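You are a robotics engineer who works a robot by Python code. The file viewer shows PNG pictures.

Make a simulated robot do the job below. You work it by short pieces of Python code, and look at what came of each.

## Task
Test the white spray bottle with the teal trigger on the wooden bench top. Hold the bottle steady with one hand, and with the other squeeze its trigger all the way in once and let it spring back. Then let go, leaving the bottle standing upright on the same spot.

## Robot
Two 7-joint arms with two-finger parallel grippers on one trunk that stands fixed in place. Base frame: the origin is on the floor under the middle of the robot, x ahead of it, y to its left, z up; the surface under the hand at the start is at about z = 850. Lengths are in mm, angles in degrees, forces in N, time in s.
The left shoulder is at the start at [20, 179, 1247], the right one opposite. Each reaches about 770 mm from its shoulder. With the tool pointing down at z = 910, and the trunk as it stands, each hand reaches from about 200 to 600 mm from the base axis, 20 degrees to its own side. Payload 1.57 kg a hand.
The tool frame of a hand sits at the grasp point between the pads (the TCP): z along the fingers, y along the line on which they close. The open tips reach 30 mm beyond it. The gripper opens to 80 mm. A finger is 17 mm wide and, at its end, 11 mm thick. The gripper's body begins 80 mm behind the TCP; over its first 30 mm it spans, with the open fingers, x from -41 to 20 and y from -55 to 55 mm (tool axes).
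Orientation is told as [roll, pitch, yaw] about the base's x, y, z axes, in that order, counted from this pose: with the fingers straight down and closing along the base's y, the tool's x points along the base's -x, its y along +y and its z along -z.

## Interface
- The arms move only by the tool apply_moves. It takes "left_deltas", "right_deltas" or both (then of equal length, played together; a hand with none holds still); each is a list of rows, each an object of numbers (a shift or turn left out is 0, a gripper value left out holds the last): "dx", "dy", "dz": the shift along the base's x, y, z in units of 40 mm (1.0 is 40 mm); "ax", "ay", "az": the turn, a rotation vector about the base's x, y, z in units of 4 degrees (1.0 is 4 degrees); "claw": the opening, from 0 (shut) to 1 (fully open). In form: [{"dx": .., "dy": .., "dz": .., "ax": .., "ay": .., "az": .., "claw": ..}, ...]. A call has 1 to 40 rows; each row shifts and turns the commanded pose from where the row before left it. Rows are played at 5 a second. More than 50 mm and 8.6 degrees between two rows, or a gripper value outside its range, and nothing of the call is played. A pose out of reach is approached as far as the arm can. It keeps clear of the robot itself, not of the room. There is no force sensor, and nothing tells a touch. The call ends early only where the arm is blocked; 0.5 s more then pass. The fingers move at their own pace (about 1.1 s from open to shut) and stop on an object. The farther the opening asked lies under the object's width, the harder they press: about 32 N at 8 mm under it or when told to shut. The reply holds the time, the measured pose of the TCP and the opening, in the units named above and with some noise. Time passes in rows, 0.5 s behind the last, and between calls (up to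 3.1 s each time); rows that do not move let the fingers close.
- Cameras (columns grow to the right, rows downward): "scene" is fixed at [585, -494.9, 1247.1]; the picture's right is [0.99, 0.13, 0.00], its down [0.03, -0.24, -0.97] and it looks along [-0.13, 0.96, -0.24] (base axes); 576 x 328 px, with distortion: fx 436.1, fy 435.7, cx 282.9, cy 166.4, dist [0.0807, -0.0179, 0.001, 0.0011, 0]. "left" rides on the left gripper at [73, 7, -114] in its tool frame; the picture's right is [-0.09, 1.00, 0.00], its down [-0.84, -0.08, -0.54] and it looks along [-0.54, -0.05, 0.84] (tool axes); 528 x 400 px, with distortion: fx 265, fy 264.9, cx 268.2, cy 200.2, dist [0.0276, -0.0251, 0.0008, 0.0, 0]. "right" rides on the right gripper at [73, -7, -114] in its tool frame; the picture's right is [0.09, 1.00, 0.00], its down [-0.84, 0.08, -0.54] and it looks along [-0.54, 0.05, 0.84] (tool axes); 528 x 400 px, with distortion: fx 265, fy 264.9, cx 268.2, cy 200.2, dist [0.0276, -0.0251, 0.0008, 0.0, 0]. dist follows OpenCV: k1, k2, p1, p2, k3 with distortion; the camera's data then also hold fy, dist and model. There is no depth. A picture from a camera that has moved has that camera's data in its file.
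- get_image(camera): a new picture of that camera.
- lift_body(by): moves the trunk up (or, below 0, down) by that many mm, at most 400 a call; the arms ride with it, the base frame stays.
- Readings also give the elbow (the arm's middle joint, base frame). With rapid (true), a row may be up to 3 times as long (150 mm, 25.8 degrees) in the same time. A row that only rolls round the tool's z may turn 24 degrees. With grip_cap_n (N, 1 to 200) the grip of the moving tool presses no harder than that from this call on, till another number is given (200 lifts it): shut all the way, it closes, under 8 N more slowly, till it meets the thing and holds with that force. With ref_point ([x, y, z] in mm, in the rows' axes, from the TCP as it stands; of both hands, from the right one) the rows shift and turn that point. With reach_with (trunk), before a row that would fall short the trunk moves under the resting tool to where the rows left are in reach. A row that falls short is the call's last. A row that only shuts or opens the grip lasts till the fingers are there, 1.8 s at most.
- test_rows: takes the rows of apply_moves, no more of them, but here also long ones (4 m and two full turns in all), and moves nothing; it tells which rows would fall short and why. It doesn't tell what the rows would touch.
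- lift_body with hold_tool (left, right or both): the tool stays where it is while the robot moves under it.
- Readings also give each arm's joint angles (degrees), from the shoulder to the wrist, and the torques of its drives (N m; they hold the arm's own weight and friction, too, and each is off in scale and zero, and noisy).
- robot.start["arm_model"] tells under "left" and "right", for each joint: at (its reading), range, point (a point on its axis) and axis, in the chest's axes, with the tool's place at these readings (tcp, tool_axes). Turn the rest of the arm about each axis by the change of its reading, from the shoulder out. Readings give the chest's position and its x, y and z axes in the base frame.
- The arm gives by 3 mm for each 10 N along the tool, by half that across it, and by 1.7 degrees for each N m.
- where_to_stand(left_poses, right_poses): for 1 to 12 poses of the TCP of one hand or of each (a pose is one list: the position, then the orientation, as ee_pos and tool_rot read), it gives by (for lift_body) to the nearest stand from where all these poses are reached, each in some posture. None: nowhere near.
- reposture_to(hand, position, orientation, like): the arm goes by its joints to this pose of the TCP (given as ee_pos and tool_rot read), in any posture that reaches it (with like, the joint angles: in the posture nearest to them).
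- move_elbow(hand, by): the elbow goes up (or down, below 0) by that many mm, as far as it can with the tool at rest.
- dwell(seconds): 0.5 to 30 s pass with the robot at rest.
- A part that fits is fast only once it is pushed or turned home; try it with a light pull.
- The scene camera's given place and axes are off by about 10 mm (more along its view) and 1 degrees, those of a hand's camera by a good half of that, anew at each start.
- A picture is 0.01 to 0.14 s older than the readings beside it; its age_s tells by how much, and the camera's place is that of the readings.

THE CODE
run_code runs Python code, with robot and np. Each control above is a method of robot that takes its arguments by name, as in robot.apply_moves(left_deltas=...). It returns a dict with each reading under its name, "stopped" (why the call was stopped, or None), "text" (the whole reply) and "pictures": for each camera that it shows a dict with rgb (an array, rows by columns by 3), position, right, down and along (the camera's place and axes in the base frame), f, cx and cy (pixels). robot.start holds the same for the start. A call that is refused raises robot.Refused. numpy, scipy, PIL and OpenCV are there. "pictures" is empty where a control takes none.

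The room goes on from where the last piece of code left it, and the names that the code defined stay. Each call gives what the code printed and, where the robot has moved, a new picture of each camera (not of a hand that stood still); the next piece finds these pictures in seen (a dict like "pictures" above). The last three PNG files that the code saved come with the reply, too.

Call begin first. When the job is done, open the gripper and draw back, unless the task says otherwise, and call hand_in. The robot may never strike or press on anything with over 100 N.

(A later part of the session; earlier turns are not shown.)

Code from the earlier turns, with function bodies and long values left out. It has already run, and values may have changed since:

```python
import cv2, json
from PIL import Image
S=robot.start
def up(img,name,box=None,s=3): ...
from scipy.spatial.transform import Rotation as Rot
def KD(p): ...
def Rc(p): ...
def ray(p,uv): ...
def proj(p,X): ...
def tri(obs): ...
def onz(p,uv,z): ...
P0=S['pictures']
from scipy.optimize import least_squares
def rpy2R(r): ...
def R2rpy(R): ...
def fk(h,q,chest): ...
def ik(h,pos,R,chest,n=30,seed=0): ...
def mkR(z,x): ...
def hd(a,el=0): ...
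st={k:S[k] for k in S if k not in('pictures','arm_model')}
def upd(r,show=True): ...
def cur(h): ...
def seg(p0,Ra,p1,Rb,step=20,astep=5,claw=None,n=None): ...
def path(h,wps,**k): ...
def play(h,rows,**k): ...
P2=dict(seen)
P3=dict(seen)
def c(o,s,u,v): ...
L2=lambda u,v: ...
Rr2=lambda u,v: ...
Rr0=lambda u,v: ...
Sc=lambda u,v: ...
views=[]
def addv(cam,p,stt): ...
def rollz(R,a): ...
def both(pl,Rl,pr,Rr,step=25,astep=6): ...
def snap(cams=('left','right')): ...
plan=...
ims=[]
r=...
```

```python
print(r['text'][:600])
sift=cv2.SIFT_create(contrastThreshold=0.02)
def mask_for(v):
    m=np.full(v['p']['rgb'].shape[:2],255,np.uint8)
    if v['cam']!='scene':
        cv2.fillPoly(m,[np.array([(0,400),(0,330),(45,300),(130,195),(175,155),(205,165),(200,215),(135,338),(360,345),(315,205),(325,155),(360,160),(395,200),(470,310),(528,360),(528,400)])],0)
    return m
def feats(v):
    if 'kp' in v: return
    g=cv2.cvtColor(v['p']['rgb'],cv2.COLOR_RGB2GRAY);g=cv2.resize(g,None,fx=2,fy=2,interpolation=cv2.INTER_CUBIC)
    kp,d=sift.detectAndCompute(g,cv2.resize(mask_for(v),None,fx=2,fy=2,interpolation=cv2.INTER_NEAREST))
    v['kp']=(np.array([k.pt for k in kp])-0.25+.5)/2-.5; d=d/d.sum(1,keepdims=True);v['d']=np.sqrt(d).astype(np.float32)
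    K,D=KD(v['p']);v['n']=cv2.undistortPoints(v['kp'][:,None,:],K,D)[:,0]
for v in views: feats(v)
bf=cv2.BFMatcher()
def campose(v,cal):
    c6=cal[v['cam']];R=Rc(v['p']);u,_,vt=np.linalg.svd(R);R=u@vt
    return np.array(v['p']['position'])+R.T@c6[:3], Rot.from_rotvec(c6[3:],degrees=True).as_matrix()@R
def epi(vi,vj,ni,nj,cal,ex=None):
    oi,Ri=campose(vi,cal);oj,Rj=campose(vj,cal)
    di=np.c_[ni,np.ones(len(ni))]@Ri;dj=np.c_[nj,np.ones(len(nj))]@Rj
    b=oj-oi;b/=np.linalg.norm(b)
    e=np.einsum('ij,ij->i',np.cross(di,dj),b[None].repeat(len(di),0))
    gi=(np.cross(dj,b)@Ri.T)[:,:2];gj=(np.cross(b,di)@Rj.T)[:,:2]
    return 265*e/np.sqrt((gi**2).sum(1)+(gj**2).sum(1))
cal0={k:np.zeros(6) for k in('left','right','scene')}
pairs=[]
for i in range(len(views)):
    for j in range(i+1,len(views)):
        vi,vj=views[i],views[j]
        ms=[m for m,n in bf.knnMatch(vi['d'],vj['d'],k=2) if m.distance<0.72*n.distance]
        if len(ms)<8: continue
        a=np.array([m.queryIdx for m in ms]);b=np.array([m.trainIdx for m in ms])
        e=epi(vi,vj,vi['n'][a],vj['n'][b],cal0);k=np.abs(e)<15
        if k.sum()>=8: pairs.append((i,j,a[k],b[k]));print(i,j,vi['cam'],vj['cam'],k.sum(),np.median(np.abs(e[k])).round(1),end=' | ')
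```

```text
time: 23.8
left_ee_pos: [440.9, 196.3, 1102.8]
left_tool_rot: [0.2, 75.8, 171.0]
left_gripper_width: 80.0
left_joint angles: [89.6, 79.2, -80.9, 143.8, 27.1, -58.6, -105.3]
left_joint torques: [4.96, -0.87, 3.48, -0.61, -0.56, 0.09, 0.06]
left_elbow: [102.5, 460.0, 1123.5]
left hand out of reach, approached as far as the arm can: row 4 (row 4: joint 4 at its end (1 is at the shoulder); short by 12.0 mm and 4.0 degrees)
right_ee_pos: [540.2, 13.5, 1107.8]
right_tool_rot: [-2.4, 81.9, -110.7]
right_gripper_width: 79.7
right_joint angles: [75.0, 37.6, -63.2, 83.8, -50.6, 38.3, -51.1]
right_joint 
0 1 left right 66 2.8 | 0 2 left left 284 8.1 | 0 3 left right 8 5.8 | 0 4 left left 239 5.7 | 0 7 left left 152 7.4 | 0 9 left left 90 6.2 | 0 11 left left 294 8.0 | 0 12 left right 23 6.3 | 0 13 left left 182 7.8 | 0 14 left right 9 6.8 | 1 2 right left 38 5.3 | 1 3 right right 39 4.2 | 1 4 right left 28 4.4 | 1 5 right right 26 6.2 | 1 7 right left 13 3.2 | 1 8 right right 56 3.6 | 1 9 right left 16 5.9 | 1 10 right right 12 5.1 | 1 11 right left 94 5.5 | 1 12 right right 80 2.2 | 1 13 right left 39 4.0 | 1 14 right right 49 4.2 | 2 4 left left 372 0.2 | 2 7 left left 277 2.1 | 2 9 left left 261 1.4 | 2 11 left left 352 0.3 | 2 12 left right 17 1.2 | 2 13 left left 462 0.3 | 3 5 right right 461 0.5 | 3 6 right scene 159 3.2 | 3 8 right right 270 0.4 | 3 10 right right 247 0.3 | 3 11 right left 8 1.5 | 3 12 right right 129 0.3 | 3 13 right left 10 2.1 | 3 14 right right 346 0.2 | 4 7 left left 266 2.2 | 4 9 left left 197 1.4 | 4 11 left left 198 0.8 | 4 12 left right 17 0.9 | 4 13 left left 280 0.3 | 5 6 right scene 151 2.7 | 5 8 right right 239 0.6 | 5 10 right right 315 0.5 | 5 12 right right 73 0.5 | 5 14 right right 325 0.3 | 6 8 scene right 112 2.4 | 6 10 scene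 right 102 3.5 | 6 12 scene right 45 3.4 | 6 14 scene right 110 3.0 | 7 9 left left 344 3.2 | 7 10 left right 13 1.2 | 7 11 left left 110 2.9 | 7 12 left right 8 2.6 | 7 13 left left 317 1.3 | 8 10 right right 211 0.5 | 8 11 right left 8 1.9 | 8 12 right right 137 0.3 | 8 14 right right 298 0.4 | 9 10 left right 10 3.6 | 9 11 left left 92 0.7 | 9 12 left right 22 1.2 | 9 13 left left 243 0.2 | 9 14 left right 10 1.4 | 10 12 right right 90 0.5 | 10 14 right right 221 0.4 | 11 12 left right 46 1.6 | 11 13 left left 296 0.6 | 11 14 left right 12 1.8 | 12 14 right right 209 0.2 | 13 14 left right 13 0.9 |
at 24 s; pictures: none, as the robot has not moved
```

```python
def unpack(x): return {'left':x[0:6],'right':x[6:12],'scene':x[12:18]}
def campose2(v,cal,ex):
    o,R=campose(v,cal); return o+ex[:3], Rot.from_rotvec(ex[3:],degrees=True).as_matrix()@R
def res(x,pairs,raw=False):
    cal=unpack(x);ex=x[18:].reshape(-1,6);ps=[campose2(v,cal,ex[i]) for i,v in enumerate(views)];out=[]
    for i,j,a,b in pairs:
        (oi,Ri),(oj,Rj)=ps[i],ps[j]
        di=np.c_[views[i]['n'][a],np.ones(len(a))]@Ri;dj=np.c_[views[j]['n'][b],np.ones(len(a))]@Rj
        bb=oj-oi;bb/=np.linalg.norm(bb)
        e=np.cross(di,dj)@bb;gi=(np.cross(dj,bb)@Ri.T)[:,:2];gj=(np.cross(bb,di)@Rj.T)[:,:2]
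        out.append(265*e/np.sqrt((gi**2).sum(1)+(gj**2).sum(1)))
    if raw: return out
    e=np.concatenate(out)/0.5
    e=np.sign(e)*np.sqrt(np.log1p(e**2))*0.5
    sig=np.r_[[4]*3,[.5]*3,[4]*3,[.5]*3,[8]*3,[.8]*3,np.tile([.5]*3+[.08]*3,len(views))]
    return np.r_[e,x/sig]
x=np.zeros(18+6*len(views))
s=least_squares(lambda y:res(np.r_[y,np.zeros(6*len(views))],pairs),x[:18],max_nfev=40);x[:18]=s.x
print(unpack(x.round(2)))
s=least_squares(lambda y:res(y,pairs),x,max_nfev=20);x=s.x
cal=unpack(x);print(unpack(x.round(2)));print(x[18:].reshape(-1,6).round(2))
print(np.sqrt(np.diag(np.linalg.inv(s.jac.T@s.jac)))[:18].round(2))
print([round(float(np.median(np.abs(e))),2) for e in res(x,pairs,True)])
```

```text
{'left': array([ 3.11, -3.19,  3.79, -0.9 , -0.03,  0.43]), 'right': array([ 7.86, -6.2 , -0.43,  0.2 ,  0.02,  0.07]), 'scene': array([  0.  , -10.44,  11.68,   0.79,   0.63,  -0.36])}
{'left': array([ 2.31, -3.08,  4.27, -0.92, -0.05,  0.35]), 'right': array([ 7.04, -5.75, -0.86,  0.16, -0.05,  0.08]), 'scene': array([-1.04, -9.74, 10.47,  0.77,  0.57, -0.3 ])}
[[-0.22  0.18  0.08  0.01 -0.02 -0.02]
 [-0.12 -0.04 -0.25 -0.05 -0.02  0.02]
 [-0.36 -0.03  0.13  0.09 -0.01 -0.01]
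 [-0.01 -0.42  0.02  0.02 -0.04  0.05]
 [-0.58 -0.5   0.69 -0.02 -0.01  0.04]
 [-0.13  0.29 -0.13  0.03  0.06  0.04]
 [-0.01  0.05  0.03  0.01  0.01 -0.  ]
 [ 0.7   0.04 -0.61 -0.04 -0.02 -0.01]
 [-0.19 -0.19  0.05 -0.04  0.05 -0.08]
 [ 0.42 -0.12 -0.24 -0.05 -0.06  0.04]
 [ 0.13  0.23  0.17  0.02  0.01 -0.04]
 [-0.03  0.68  0.53 -0.01  0.06  0.03]
 [ 0.18 -0.01 -0.39  0.   -0.05  0.  ]
 [ 0.3   0.03 -0.43 -0.    0.06 -0.05]
 [-0.08 -0.21  0.36  0.01 -0.01  0.01]]
[0.41 0.34 1.06 0.04 0.05 0.08 0.54 0.41 1.05 0.06 0.06 0.09 1.39 1.65
 4.27 0.12 0.11 0.12]
[0.18, 0.08, 0.07, 0.13, 0.13, 0.07, 0.1, 0.11, 0.08, 0.14, 0.21, 0.08, 0.3, 0.16, 0.34, 0.16, 0.16, 0.13, 0.11, 0.14, 0.2, 0.14, 0.14, 0.15, 0.15, 0.1, 0.62, 0.12, 0.13, 0.15, 0.14, 0.16, 0.28, 0.13, 0.21, 0.11, 0.13, 0.18, 0.16, 0.17, 0.14, 0.09, 0.13, 0.14, 0.14, 0.14, 0.1, 0.15, 0.17, 0.12, 0.13, 0.16, 0.16, 0.19, 0.11, 0.11, 0.24, 0.14, 0.14, 2.03, 0.16, 0.25, 0.1, 0.23, 0.13, 0.11, 0.2, 0.13, 0.43, 0.12, 0.35]
at 24 s; pictures: none, as the robot has not moved
```

```python
def fix(p,cam,ex=np.zeros(6)):
    o,R=campose2(dict(cam=cam,p=p),cal,ex);q=dict(p);q['position']=o;q['right'],q['down'],q['along']=R;return q
EX=x[18:].reshape(-1,6)
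V=[fix(v['p'],v['cam'],EX[i]) for i,v in enumerate(views)]
L2=lambda u,v:(V[2],c((260,90),6,u,v))
Rr2=lambda u,v:(V[3],c((210,140),6,u,v))
Rr0=lambda u,v:(V[1],c((340,120),5,u,v))
Sc=lambda u,v:(V[6],c((270,120),5,u,v))
L3=lambda u,v:(V[4],c((270,0),5,u,v))
Rr3=lambda u,v:(V[5],c((220,25),9,u,v))
print('hole',tri([L2(391,383),Rr0(895,625)]))
print('seam front',tri([L2(371,260),Rr0(880,740),Rr2(203,93)]))
print('seam back',tri([L2(295,80),Rr0(665,930)]))
print('trig tip',tri([L2(347,553),Rr0(625,503),Rr2(190,380),Sc(245,322),L3(300,380),Rr3(230,762)]))
print('collar',tri([Rr3(555,635),Sc(380,278),Rr2(365,320)]))
tiles=[]
for i in (7,9,11,13):
    uv=proj(V[i],[570,172,1080])[0].astype(int);im=cv2.copyMakeBorder(V[i]['rgb'],60,60,60,60,0)
    print(i,uv-45)
    tiles.append(cv2.resize(im[uv[1]+15:uv[1]+105,uv[0]+15:uv[0]+105],None,fx=6,fy=6,interpolation=cv2.INTER_CUBIC))
Image.fromarray(np.vstack([np.hstack(tiles[:2]),np.hstack(tiles[2:])])).save('a.png')
```

```text
hole (array([ 525.2,  178.8, 1110.5]), [[0.0, 0.0], [0.0, 0.0]])
seam front (array([ 543.3,  176.7, 1121.7]), [[-0.3, -0.2], [-1.3, -0.2], [-0.5, -0.4]])
seam back (array([ 602.8,  169.1, 1119. ]), [[-0.2, -0.8], [-0.2, -0.9]])
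trig tip (array([ 543.3,  175.3, 1049.2]), [[0.1, -0.3], [0.4, -0.4], [-0.1, -0.2], [-0.0, 0.3], [0.0, -0.2], [0.3, 0.1]])
collar (array([ 583.7,  169.5, 1066.4]), [[0.6, 0.5], [-0.7, 0.4], [0.3, -0.9]])
7 [247  75]
9 [247 118]
11 [229  71]
13 [224  72]
at 24 s; pictures: a.png
```

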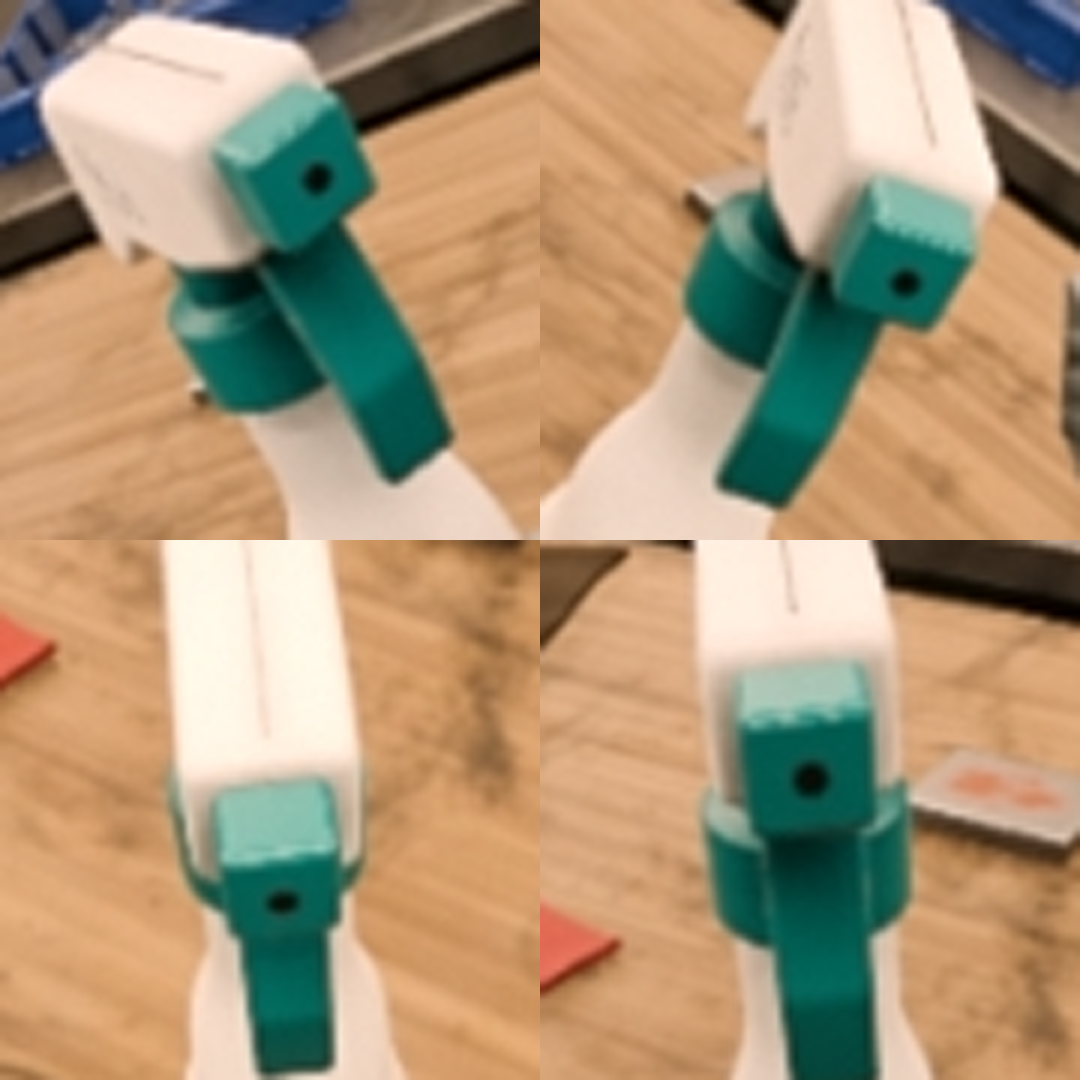

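```python
U=hd(-7.1); W=hd(82.9); C=np.array([584.,171.4,0])
def rectify(p,org,e1,r1,rz,s=5):
    a=np.arange(r1[0],r1[1],1/s);z=np.arange(rz[1],rz[0],-1/s);A,Z=np.meshgrid(a,z)
    X=org+A[...,None]*e1+Z[...,None]*np.array([0,0,1.])
    uv=proj(p,X.reshape(-1,3)).reshape(A.shape+(2,)).astype(np.float32)
    im=cv2.remap(p['rgb'],uv[...,0],uv[...,1],cv2.INTER_CUBIC).copy()
    for t in range(int(np.ceil(r1[0]/10))*10,r1[1],10):
        xx=int((t-r1[0])*s);ov=im.copy();cv2.line(ov,(xx,0),(xx,im.shape[0]),(255,0,0) if t==0 else (255,255,0),1);im=cv2.addWeighted(im,.65,ov,.35,0)
        if t%20==0: cv2.putText(im,str(t),(xx-8,12),0,.4,(255,0,0),1)
    for t in range(int(np.ceil(rz[0]/10))*10,rz[1],10):
        yy=int((rz[1]-t)*s);ov=im.copy();cv2.line(ov,(0,yy),(im.shape[1],yy),(255,255,0),1);im=cv2.addWeighted(im,.65,ov,.35,0)
        cv2.putText(im,str(t),(0,yy+4),0,.4,(255,0,0),1)
    return im
Image.fromarray(np.hstack([rectify(V[5],C,U,(-70,60),(840,1135),4),rectify(V[6],C,U,(-70,60),(840,1135),4)])).save('a.png')
Image.fromarray(np.hstack([rectify(V[13],C,-W,(-50,50),(820,1135),4),rectify(V[11],C,-W,(-50,50),(820,1135),4)])).save('b.png')
Image.fromarray(rectify(V[5],C,U,(-70,60),(1010,1135),8)).save('c.png')
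```

```text
at 24 s; pictures: a.png, b.png, c.png
```

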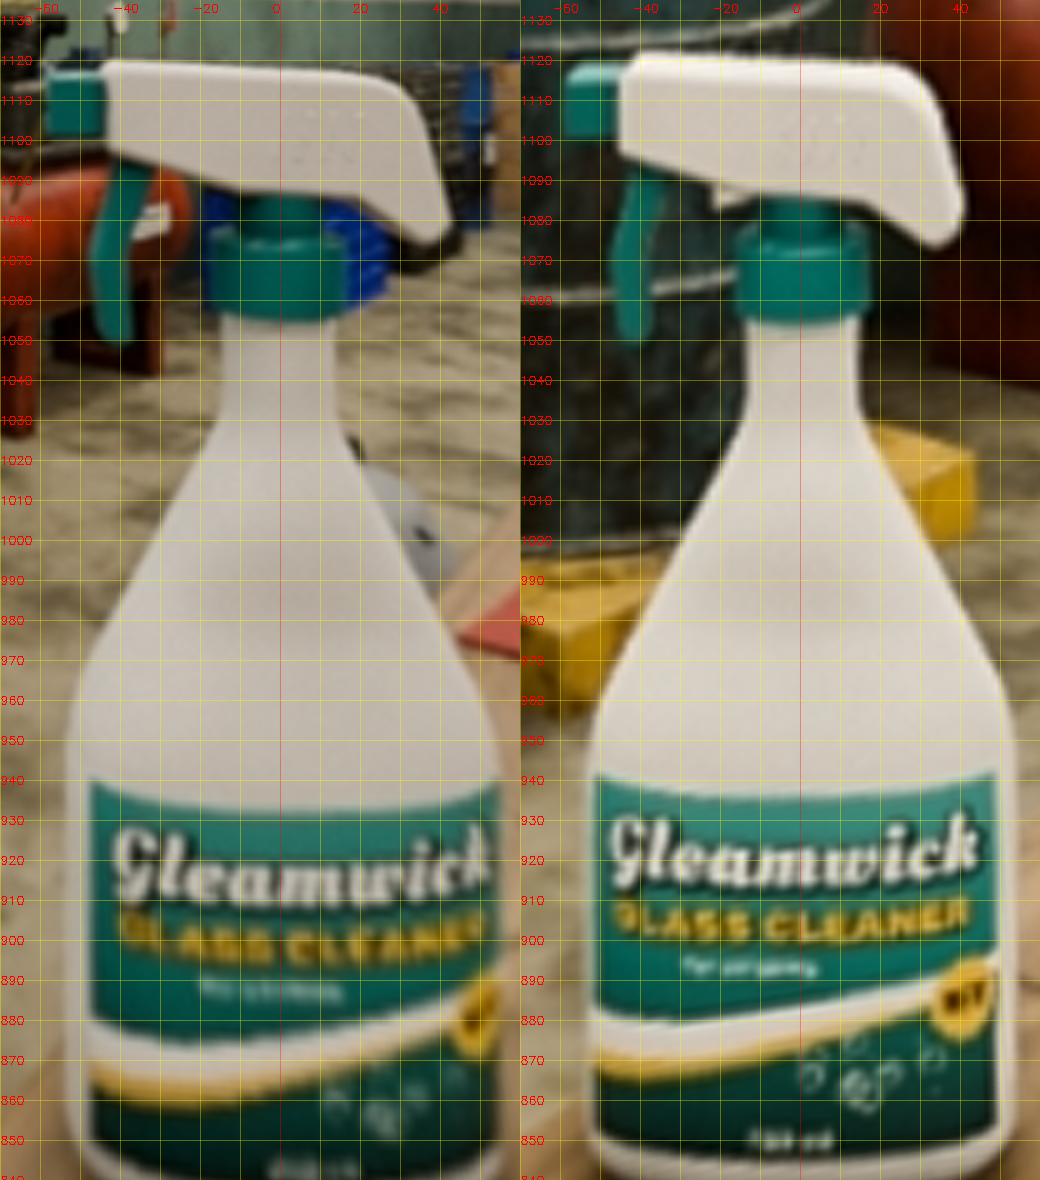

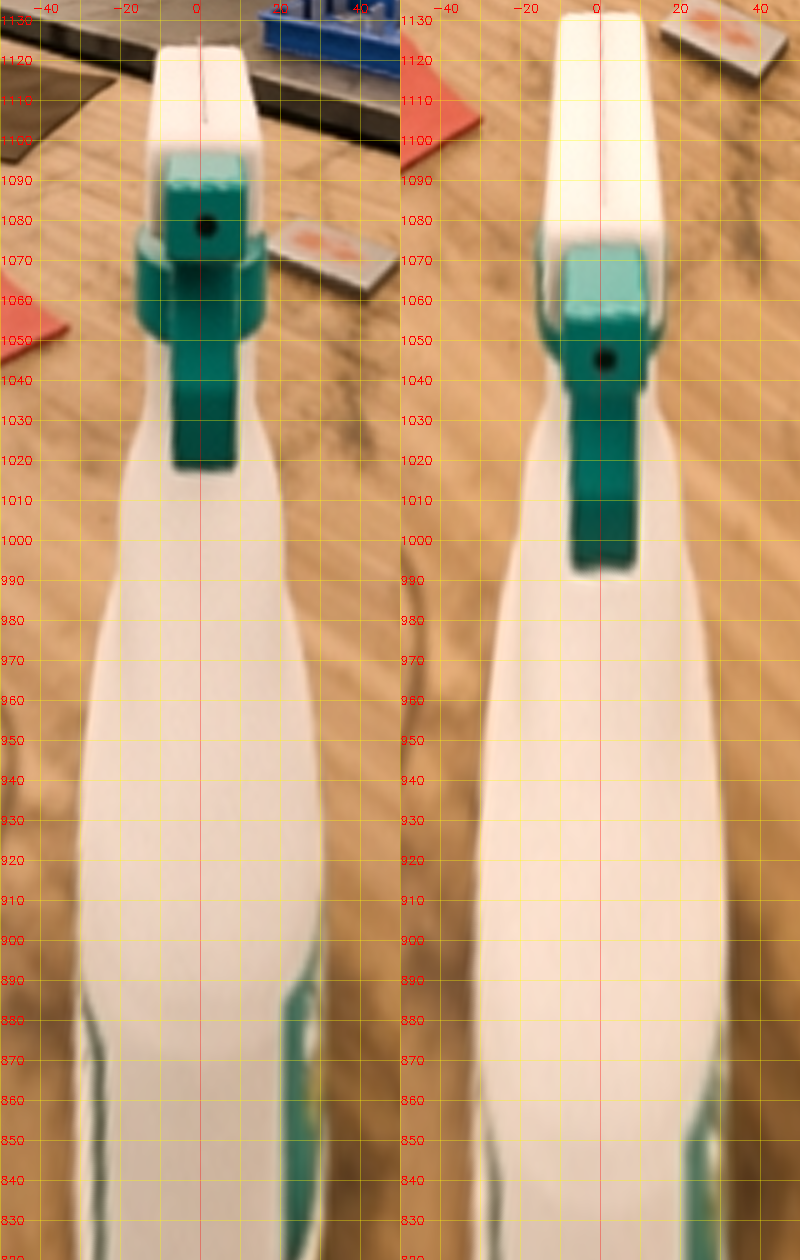

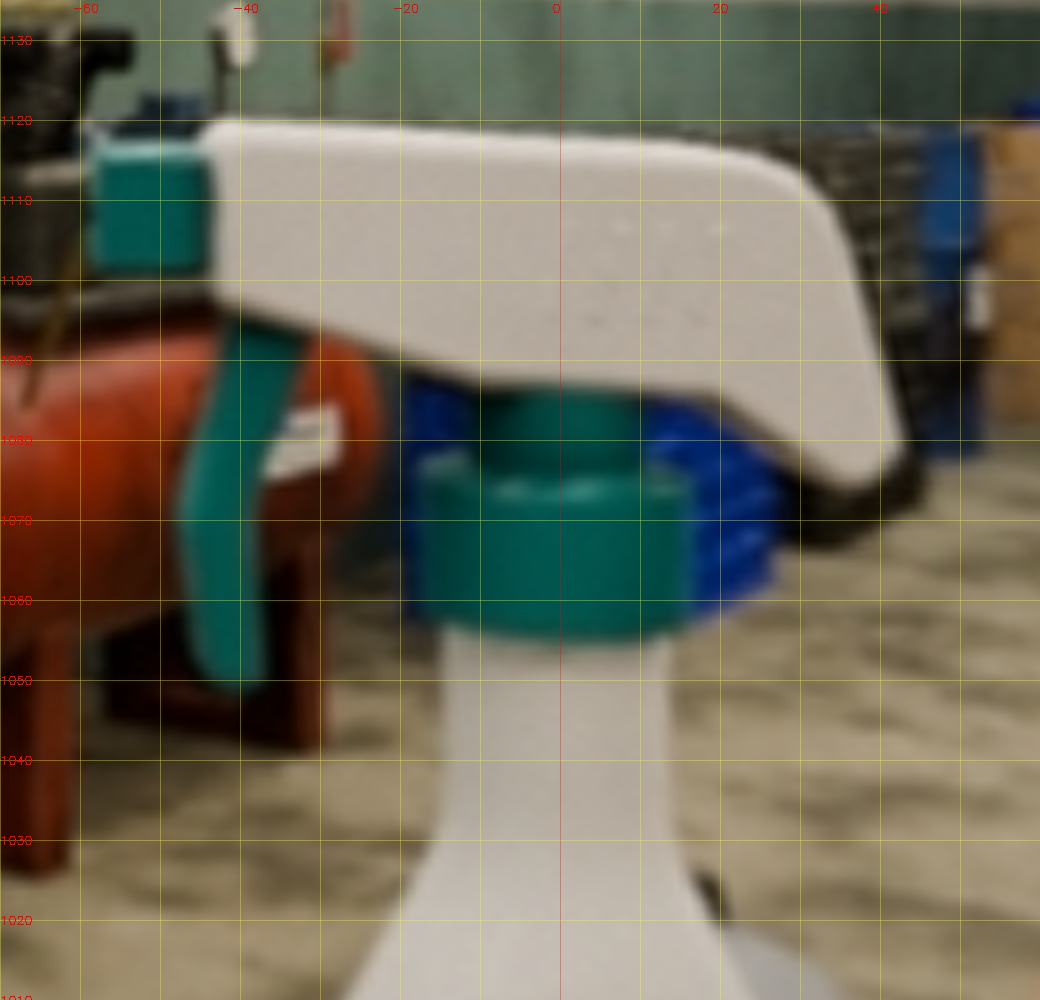

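```python
upd(robot.dwell(seconds=0.5))
Z=np.array([0,0,1.])
RLg=mkR(U,[0,0,1]); zL=925
preL=C-115*U+zL*Z
rowsL=path('left',[(preL,RLg)],step=15,astep=3)
print(robot.test_rows(left_deltas=rowsL+seg(preL,RLg,C+zL*Z,RLg,step=15))['text'])
for yaw in (82.9,80,77):
    Rg=mkR(hd(yaw),[0,0,1])
    rows=path('right',[(C-15*U+1054*Z-90*hd(yaw),Rg),(C-15*U+1054*Z-5*hd(yaw),Rg),(C-3*U+1054*Z-5*hd(yaw),Rg)],step=10,astep=3)
    print(yaw,len(rows),robot.test_rows(right_deltas=rows)['text'])
```

```text
t 24.9 stopped None chest [0.7, 0.3, 1121.6]
  left [441.1, 196.1, 1102.9] z [ 0.957 -0.155 -0.247] x [ 0.244 -0.039  0.969] w 80.0 q [89.7, 79.2, -80.9, 143.8, 27.3, -58.6, -105.3] tq [4.84, -0.34, 4.1, -0.69, -0.59, 0.14, 0.03] el [102.5, 460.0, 1123.5]
  right [540.2, 13.6, 1108.0] z [ 0.31   0.94  -0.142] x [0.051 0.133 0.99 ] w 79.7 q [75.2, 37.6, -63.3, 83.8, -50.7, 38.3, -50.9] tq [18.22, 1.05, 5.14, -0.09, 0.22, -0.57, 0.1] el [261.4, -336.6, 1071.0]
every row is in reach
82.9 21 every row is in reach
80 21 every row is in reach
77 21 every row is in reach
at 25 s; pictures: scene
```

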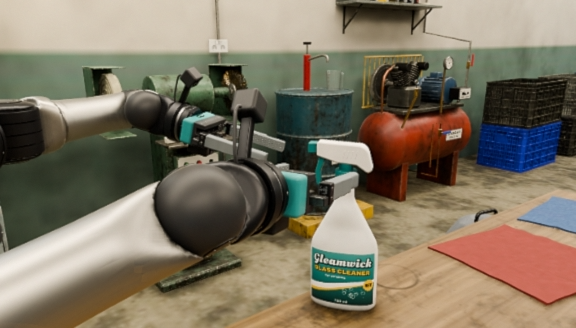

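```python
def play(h,rows,**k):
    for i in range(0,len(rows),40):
        r=robot.apply_moves(**{h+'_deltas':rows[i:i+40]},**k)
        bad=bool(r['stopped']) or 'out of reach' in r['text']
        upd(r,show=(i+40>=len(rows) or bad))
        if bad: print(r['text']);break
    return r
def loc(h):
    p,R=cur(h);d=p-C;return np.round([d@U,d@W,d[2]],1), round(float(np.degrees(np.arctan2(R[1,2],R[0,2]))),1)
r=play('left',rowsL);print(loc('left'))
```

```text
t 27.8 stopped None chest [1.5, 1.4, 1119.7]
  left [467.6, 186.8, 925.0] z [ 0.992 -0.127  0.002] x [-0.002  0.003  1.   ] w 80.0 q [58.6, 64.6, -98.9, 124.3, -46.1, -62.4, -65.3] tq [5.73, 3.57, 3.25, 2.04, -0.6, -0.34, -0.01] el [143.9, 427.2, 1036.8]
  right [540.5, 13.5, 1108.1] z [ 0.31   0.94  -0.144] x [0.052 0.135 0.99 ] w 79.7 q [75.6, 37.6, -63.3, 83.8, -50.7, 38.4, -50.5] tq [17.77, 0.65, 5.24, -0.07, 0.24, -0.59, 0.04] el [262.5, -336.4, 1069.0]
(array([-1.174e+02,  9.000e-01,  9.250e+02]), -7.3)
at 28 s; pictures: scene, left
```

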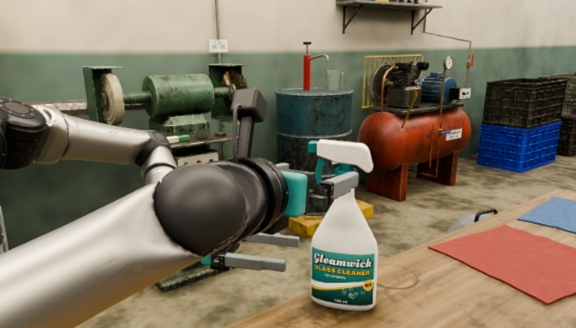

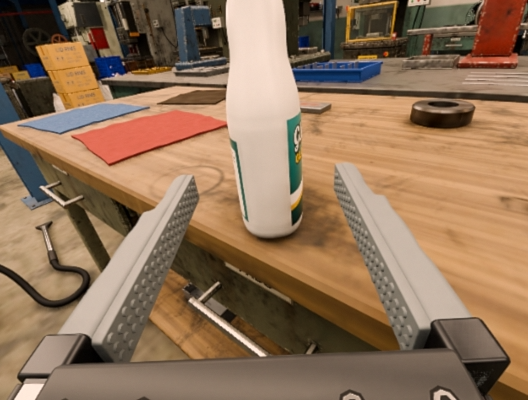

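```python
np.set_printoptions(suppress=True)
r=play('left',path('left',[(C-65*U+zL*Z,RLg)],step=10));print(loc('left'))
robot.dwell(seconds=0.5)
o=snap(('left',));pl=fix(o['left'],'left')
Image.fromarray(rectify(pl,C,-W,(-60,60),(830,1010),5)).save('a.png')
p,R=cur('left')
for uv in [(194,175),(335,163)]:
    oo,d=ray(pl,uv);ot=R.T@(oo-p);dt=R.T@d;print((ot+dt*(30-ot[2])/dt[2]).round(1))
pr=V[5]
print(S['pictures']['right']['position'])
pr=fix(snap(('right',))['right'],'right');p,R=cur('right')
for uv in [(189,164),(327,177)]:
    oo,d=ray(pr,uv);ot=R.T@(oo-p);dt=R.T@d;print((ot+dt*(30-ot[2])/dt[2]).round(1))
```

```text
t 29.3 stopped None chest [1.3, 1.4, 1119.7]
  left [520.8, 180.2, 925.3] z [ 0.993 -0.118  0.003] x [-0.003  0.002  1.   ] w 80.0 q [61.1, 58.1, -95.8, 114.1, -41.6, -57.7, -65.4] tq [7.45, 3.05, 3.47, 1.76, -0.56, -0.25, 0.01] el [169.4, 412.8, 1030.6]
  right [540.2, 13.5, 1108.0] z [ 0.31   0.94  -0.144] x [0.052 0.135 0.99 ] w 79.7 q [75.5, 37.6, -63.3, 83.8, -50.7, 38.4, -50.5] tq [18.09, 0.78, 5.18, -0.29, 0.21, -0.54, 0.09] el [262.5, -336.4, 1069.0]
(array([-63.8,   0.9, 925.3]), -6.8)
[  8.9 -39.   30. ]
[ 9.6 41.8 30. ]
[ 385.4  -73.2 1297.1]
[  8. -40.  30.]
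[ 7.1 41.8 30. ]
at 30 s; pictures: scene, left, a.png
```

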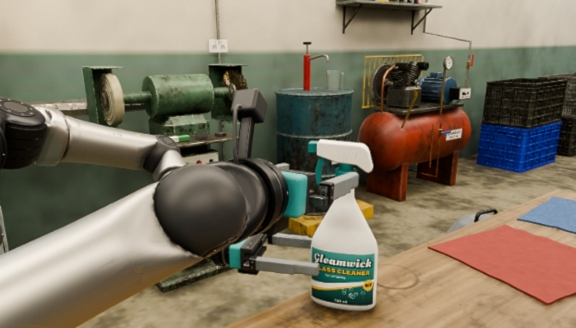

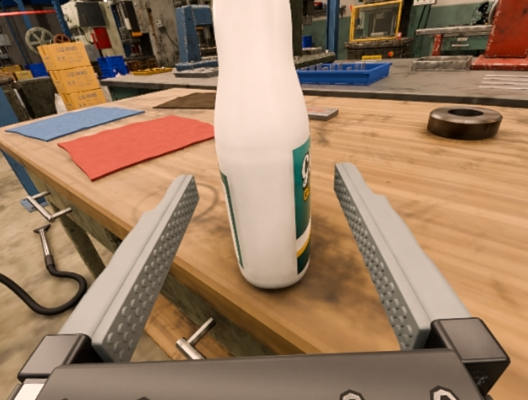

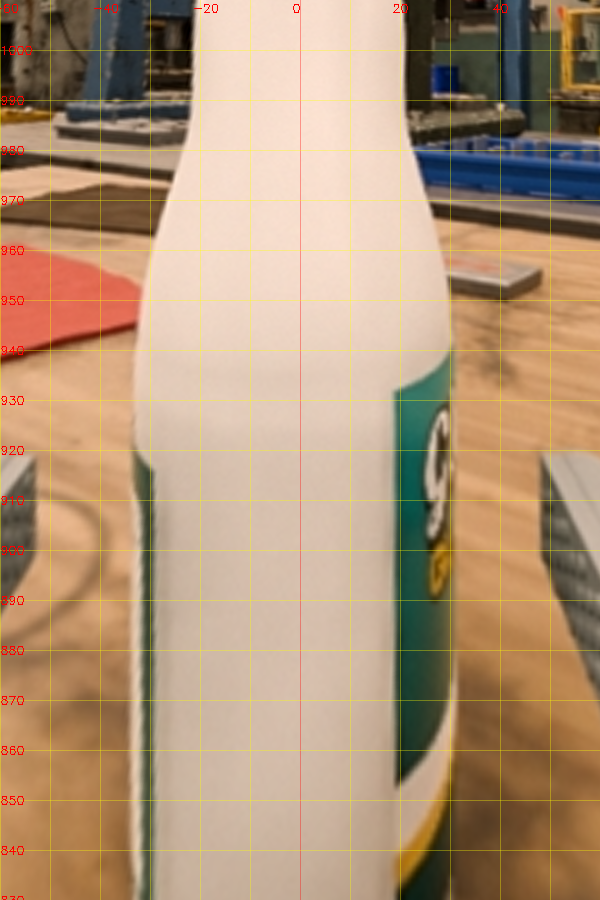

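```python
ref0=snap(('scene','right'))
r=play('left',path('left',[(C-2*U+0.7*W+zL*Z,RLg)],step=8));print(loc('left'))
o1=snap(('left',))
Image.fromarray(o1['left']['rgb']).save('a.png')
```

```text
t 31.8 stopped None chest [-0.1, 0.3, 1121.7]
  left [583.0, 171.6, 924.4] z [ 0.991 -0.131  0.001] x [-0.001 -0.007  1.   ] w 80.0 q [64.5, 49.8, -94.6, 99.2, -39.6, -49.9, -62.9] tq [8.25, 2.1, 4.53, 1.21, -0.55, -0.32, 0.01] el [208.2, 383.6, 1030.0]
  right [540.2, 13.5, 1107.8] z [ 0.31   0.94  -0.142] x [0.052 0.133 0.99 ] w 79.7 q [75.2, 37.6, -63.3, 83.8, -50.7, 38.3, -50.8] tq [18.71, 0.81, 5.12, -0.25, 0.2, -0.54, 0.1] el [260.9, -339.8, 1067.5]
(array([ -1. ,   0.1, 924.4]), -7.5)
at 32 s; pictures: scene, left, a.png
```

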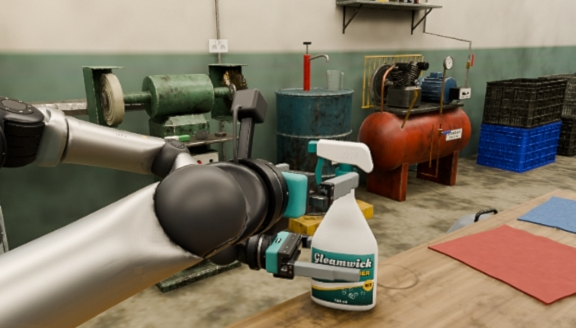

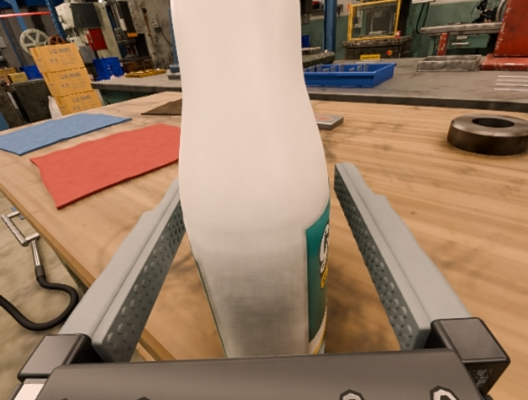

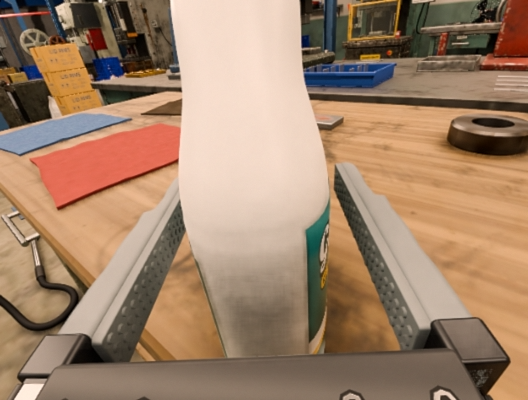

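```python
rows=[{'claw':w/80} for w in (74,68,64,60,56,52)]+[{'claw':48/80}]
r=play('left',rows,grip_cap_n=25);print(loc('left'))
o=snap(('scene','right'))
def pair(a,b,box,s):
    return np.hstack([cv2.resize(i[box[1]:box[3],box[0]:box[2]],None,fx=s,fy=s,interpolation=cv2.INTER_CUBIC) for i in (a,b)])
Image.fromarray(pair(ref0['right']['rgb'],o['right']['rgb'],(170,60,320,290),3)).save('a.png')
```

```text
t 33.4 stopped None chest [-0.0, 0.3, 1121.7]
  left [584.4, 172.2, 925.5] z [ 0.992 -0.129  0.   ] x [-0.001 -0.005  1.   ] w 56.2 q [64.5, 49.9, -94.6, 99.2, -39.7, -49.8, -62.8] tq [8.74, 2.76, 4.23, 1.41, -0.54, -0.4, 0.02] el [211.6, 385.3, 1029.9]
  right [540.3, 13.5, 1107.9] z [ 0.31   0.94  -0.142] x [0.052 0.133 0.99 ] w 79.7 q [75.3, 37.6, -63.3, 83.8, -50.7, 38.3, -50.8] tq [18.25, 0.95, 5.13, -0.22, 0.22, -0.57, 0.09] el [260.9, -339.8, 1067.5]
(array([  0.3,   0.8, 925.5]), -7.4)
at 33 s; pictures: scene, left, a.png
```

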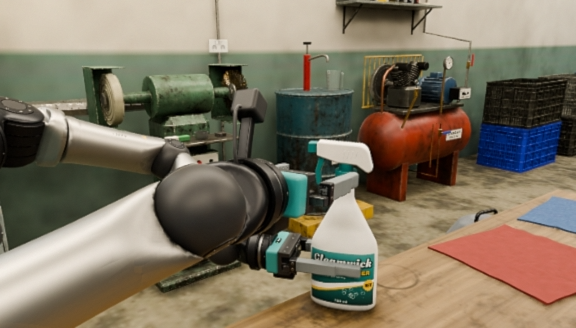

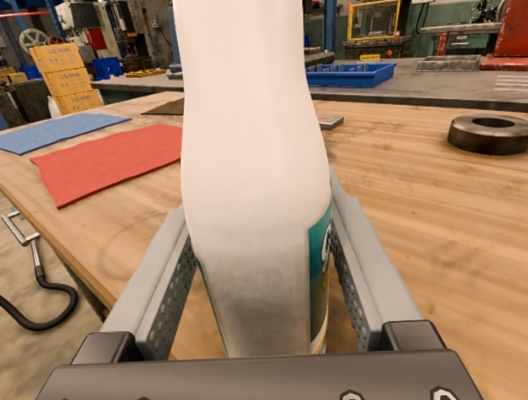

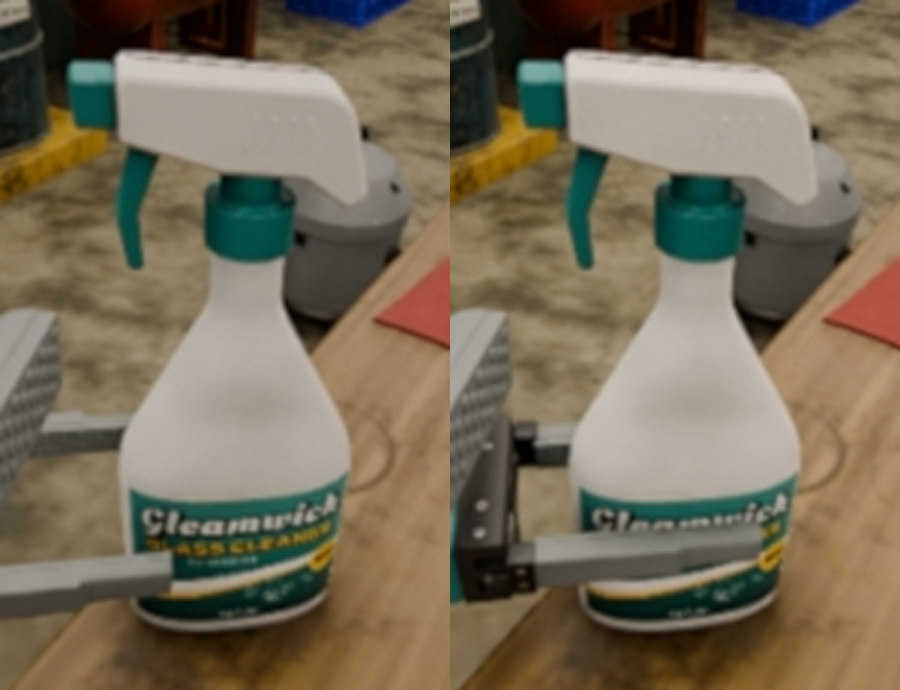

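```python
yawR=82; AR=hd(yawR); RRg=mkR(AR,[0,0,1]); zR=1054
G=C-15*U+zR*Z
r=play('right',path('right',[(G-110*AR,RRg),(G-65*AR,RRg)],step=12,astep=3));print(loc('right'),loc('left'))
robot.dwell(seconds=0.5)
o=snap(('right',));pr=fix(o['right'],'right')
Image.fromarray(rectify(pr,C,U,(-70,60),(1010,1135),8)).save('a.png')
```

```text
t 36.2 stopped None chest [-0.0, 0.3, 1121.7]
  left [584.4, 172.2, 925.5] z [ 0.992 -0.129 -0.   ] x [-0.    -0.003  1.   ] w 56.2 q [64.5, 49.9, -94.6, 99.2, -39.7, -49.8, -62.8] tq [8.33, 2.6, 4.37, 1.43, -0.48, -0.37, -0.03] el [211.6, 385.3, 1029.9]
  right [557.8, 109.1, 1054.9] z [0.141 0.99  0.   ] x [ 0. -0.  1.] w 79.7 q [67.0, 13.6, -55.0, 56.8, -43.6, 49.5, -76.9] tq [19.55, 0.01, 3.9, 1.37, 0.38, -0.3, 0.11] el [293.1, -224.4, 1025.8]
(array([ -18.3,  -65.1, 1054.9]), 81.9) (array([  0.3,   0.8, 925.5]), -7.4)
at 37 s; pictures: scene, right, a.png
```

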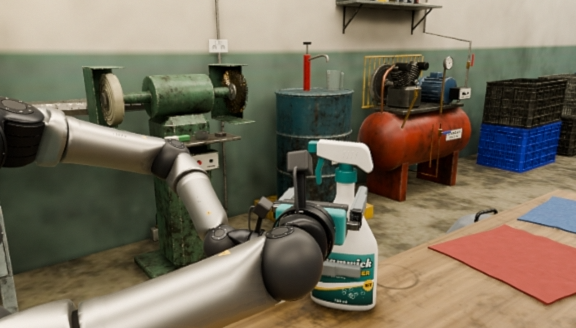

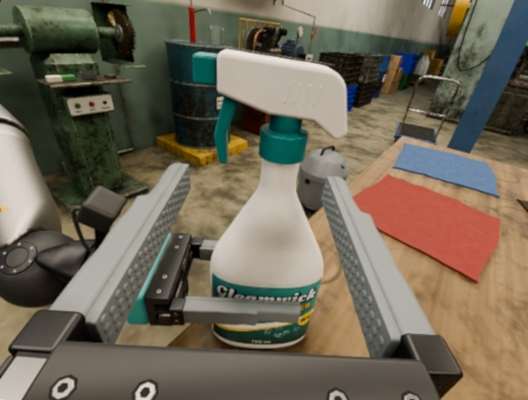

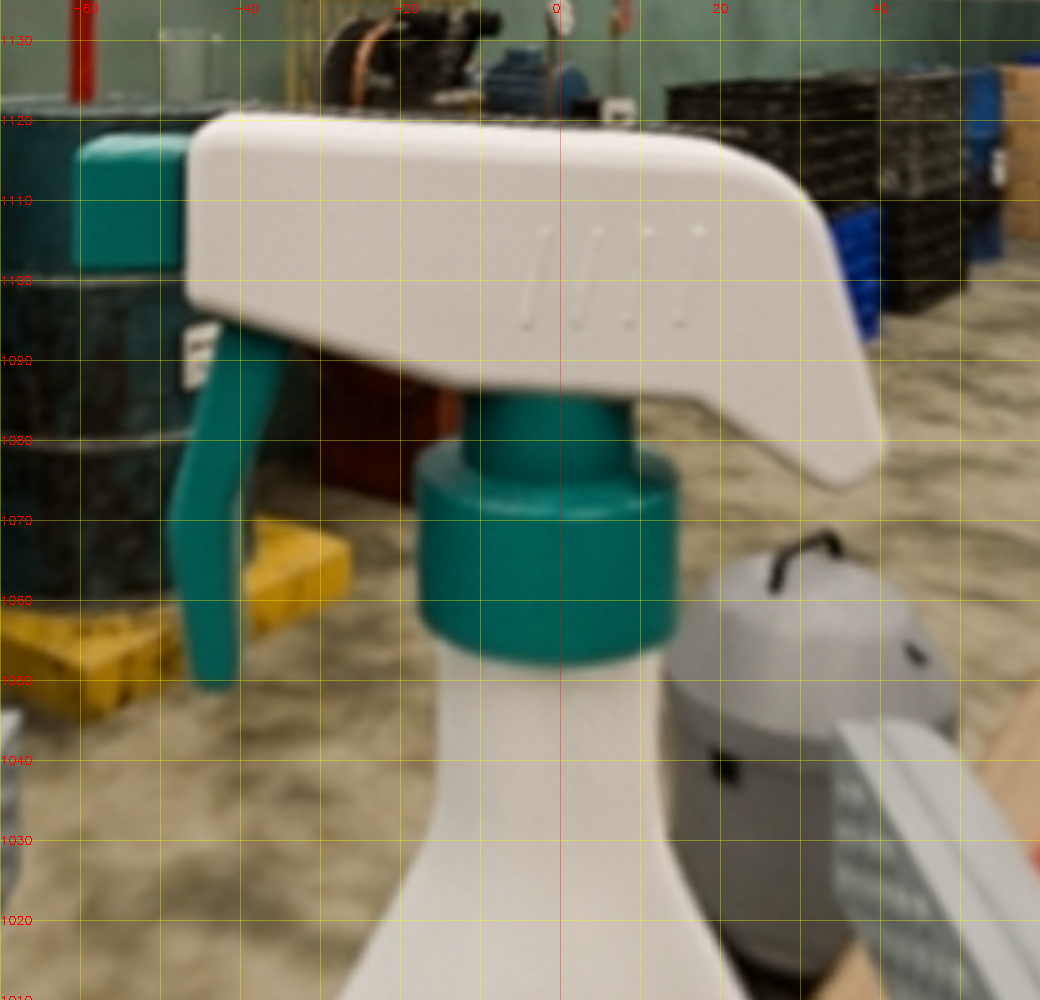

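```python
G=C-17*U+zR*Z-5*W
r=play('right',path('right',[(G,RRg)],step=8,astep=3));print(loc('right'),loc('left'))
robot.dwell(seconds=0.5)
def look(name='a.png'):
    r=robot.get_image(camera='right');upd(r,False);pr=fix(r['pictures']['right'],'right')
    im=rectify(pr,C,U,(-70,60),(1020,1125),7)
    Image.fromarray(im).save(name);return pr,im
prA,imA=look();print(loc('right'),loc('left'))
```

```text
t 38.6 stopped None chest [-0.0, 0.4, 1121.7]
  left [584.4, 172.2, 925.5] z [ 0.992 -0.129 -0.   ] x [-0.    -0.003  1.   ] w 56.2 q [64.5, 49.9, -94.6, 99.2, -39.6, -49.8, -62.9] tq [8.59, 2.97, 4.11, 1.71, -0.52, -0.17, 0.05] el [211.6, 385.3, 1029.9]
  right [568.2, 167.3, 1053.8] z [0.139 0.99  0.002] x [ 0.001 -0.002  1.   ] w 79.7 q [70.1, 2.3, -55.1, 44.0, -44.3, 49.2, -80.8] tq [20.87, -1.26, 3.28, 1.57, 0.34, -0.26, 0.13] el [299.5, -168.1, 1037.3]
(array([ -15.2,   -6. , 1053.8]), 82.0) (array([  0.3,   0.8, 925.5]), -7.4)
(array([ -15.2,   -6. , 1053.8]), 82.0) (array([  0.3,   0.8, 925.5]), -7.4)
at 39 s; pictures: scene, right, a.png
```

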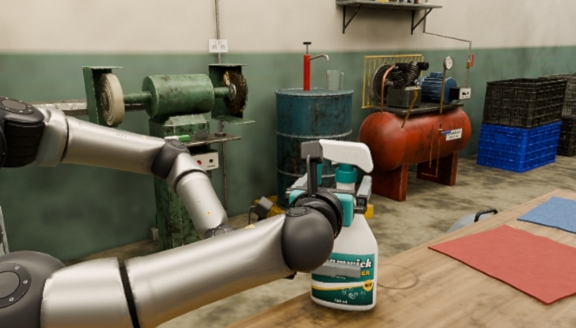

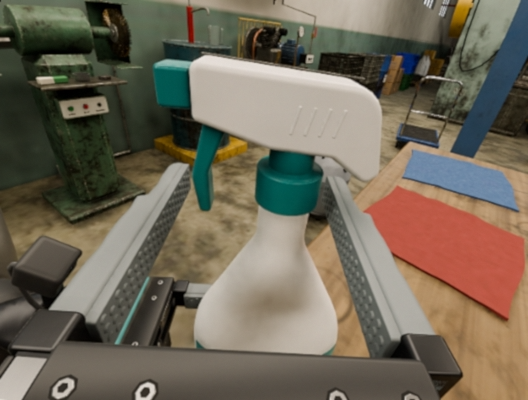

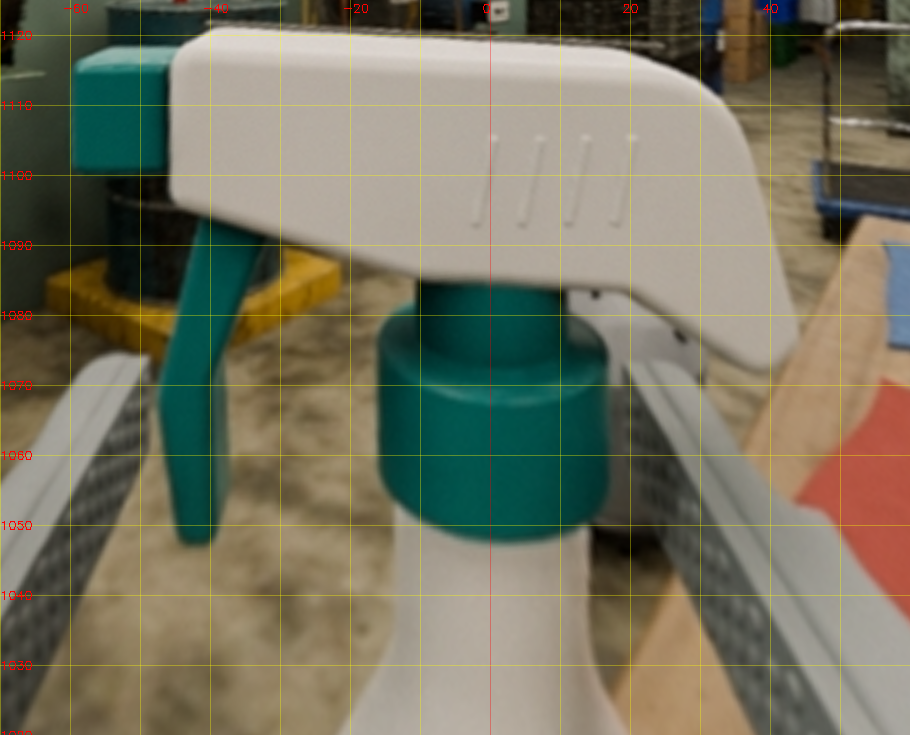

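```python
def urow(du,w=None):
    d=du*U/40;row=dict(dx=float(d[0]),dy=float(d[1]))
    if w is not None: row['claw']=w/80
    return row
r=play('right',[urow(-0.7,73),urow(0,69),urow(0,65),urow(0)],grip_cap_n=200)
robot.dwell(seconds=0.5)
prB,imB=look();print(loc('right'),loc('left'),st['right_gripper_width'])
```

```text
t 40.2 stopped None chest [-0.0, 0.3, 1121.7]
  left [584.4, 172.2, 925.5] z [ 0.992 -0.127  0.   ] x [-0.001 -0.005  1.   ] w 56.2 q [64.5, 49.9, -94.6, 99.2, -39.7, -49.8, -62.8] tq [8.21, 2.26, 4.28, 1.56, -0.51, -0.43, 0.0] el [211.6, 385.3, 1029.9]
  right [568.0, 167.2, 1053.8] z [0.143 0.99  0.001] x [ 0.001 -0.002  1.   ] w 65.0 q [70.1, 2.3, -55.1, 44.1, -44.3, 49.2, -80.7] tq [20.58, -1.13, 3.41, 1.46, 0.41, -0.18, 0.1] el [299.5, -168.1, 1037.3]
(array([ -15.4,   -6.1, 1053.8]), 81.8) (array([  0.3,   0.8, 925.5]), -7.3) 65.0
at 41 s; pictures: scene, right, a.png
```

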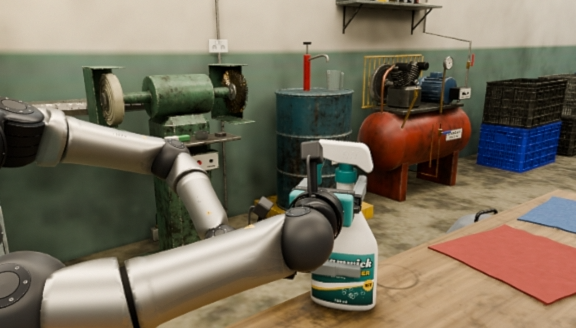

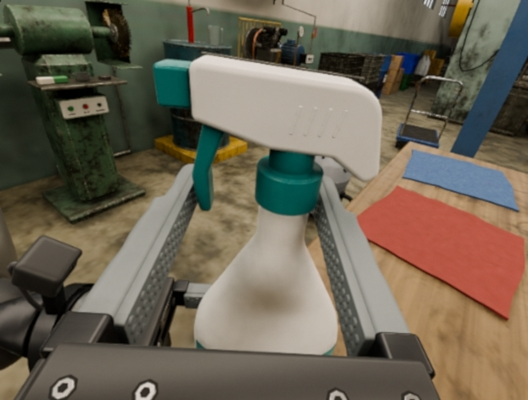

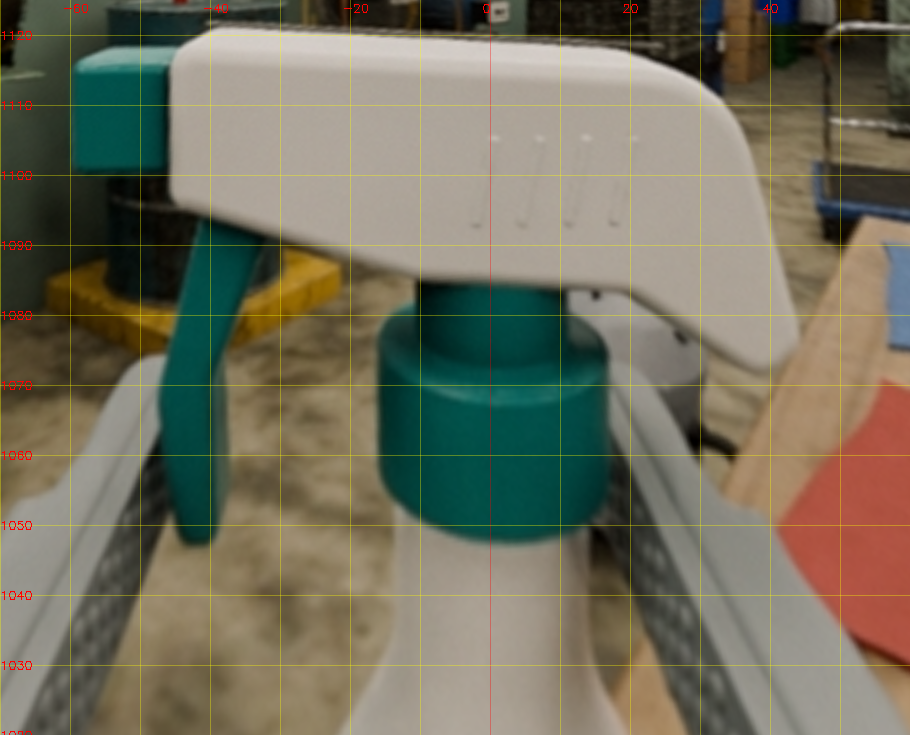

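```python
shift=0.;wm=65.;log=[];frames=[imB]
def sq(wc,pred):
    global shift,wm
    tgt=max(0,(61.5-pred)/2)
    r=robot.apply_moves(right_deltas=[urow(tgt-shift,wc),urow(0)]);upd(r,False);shift=tgt
    pr,im=look('tmp.jpg');wm=st['right_gripper_width'];frames.append(im)
    print('cmd',wc,'w',r['right_gripper_width'],wm,'shift',round(shift,1),loc('right'),loc('left'),st['left_gripper_width'],r['stopped'],st['right_joint torques'])
    return r
prev=65
for wc in (61,57.5,54,50.5,47):
    prev=wm
    r=sq(wc,wm-3.0)
    if r['stopped'] or prev-wm<1.0: break
def sheet(fr,name,cols=3,s=.5):
    fr=[cv2.resize(f,None,fx=s,fy=s,interpolation=cv2.INTER_AREA) for f in fr]
    while len(fr)%cols: fr.append(fr[0]*0)
    Image.fromarray(np.vstack([np.hstack(fr[i:i+cols]) for i in range(0,len(fr),cols)])).save(name)
sheet(frames,'a.png');Image.fromarray(frames[-1]).save('b.png')
```

```text
cmd 61 w 61.9 61.9 shift 0 (array([ -15. ,   -6.1, 1053.8]), 81.9) (array([  0.3,   0.8, 925.5]), -7.4) 56.2 None [20.21, -1.34, 3.25, 1.81, 0.41, 0.09, 0.08]
cmd 57.5 w 59.7 59.7 shift 1.3 (array([ -13.9,   -6.1, 1052.8]), 82.2) (array([  0. ,   0.8, 925.5]), -7.5) 56.2 None [19.95, -1.9, 3.36, 1.88, 0.61, 0.1, 0.22]
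cmd 54 w 55.5 55.5 shift 2.4 (array([ -12.3,   -4.6, 1052.5]), 82.2) (array([ -0.2,   0.8, 925.5]), -7.4) 56.2 None [20.53, -2.27, 3.16, 2.05, 0.59, 0.38, 0.25]
cmd 50.5 w 52.4 52.4 shift 4.5 (array([ -10.9,   -5.5, 1051.9]), 82.0) (array([ -2. ,   0.6, 925. ]), -7.2) 56.2 None [24.42, -1.93, 4.28, 2.3, 1.16, -0.01, 0.33]
cmd 47 w 49.5 49.5 shift 6.1 (array([  -9.3,   -5.2, 1052.6]), 81.8) (array([ -1.8,   0.8, 925. ]), -7.2) 56.2 None [25.09, -2.92, 4.86, 2.71, 1.43, -0.08, 0.25]
at 45 s; pictures: scene, right, left, a.png, b.png
```

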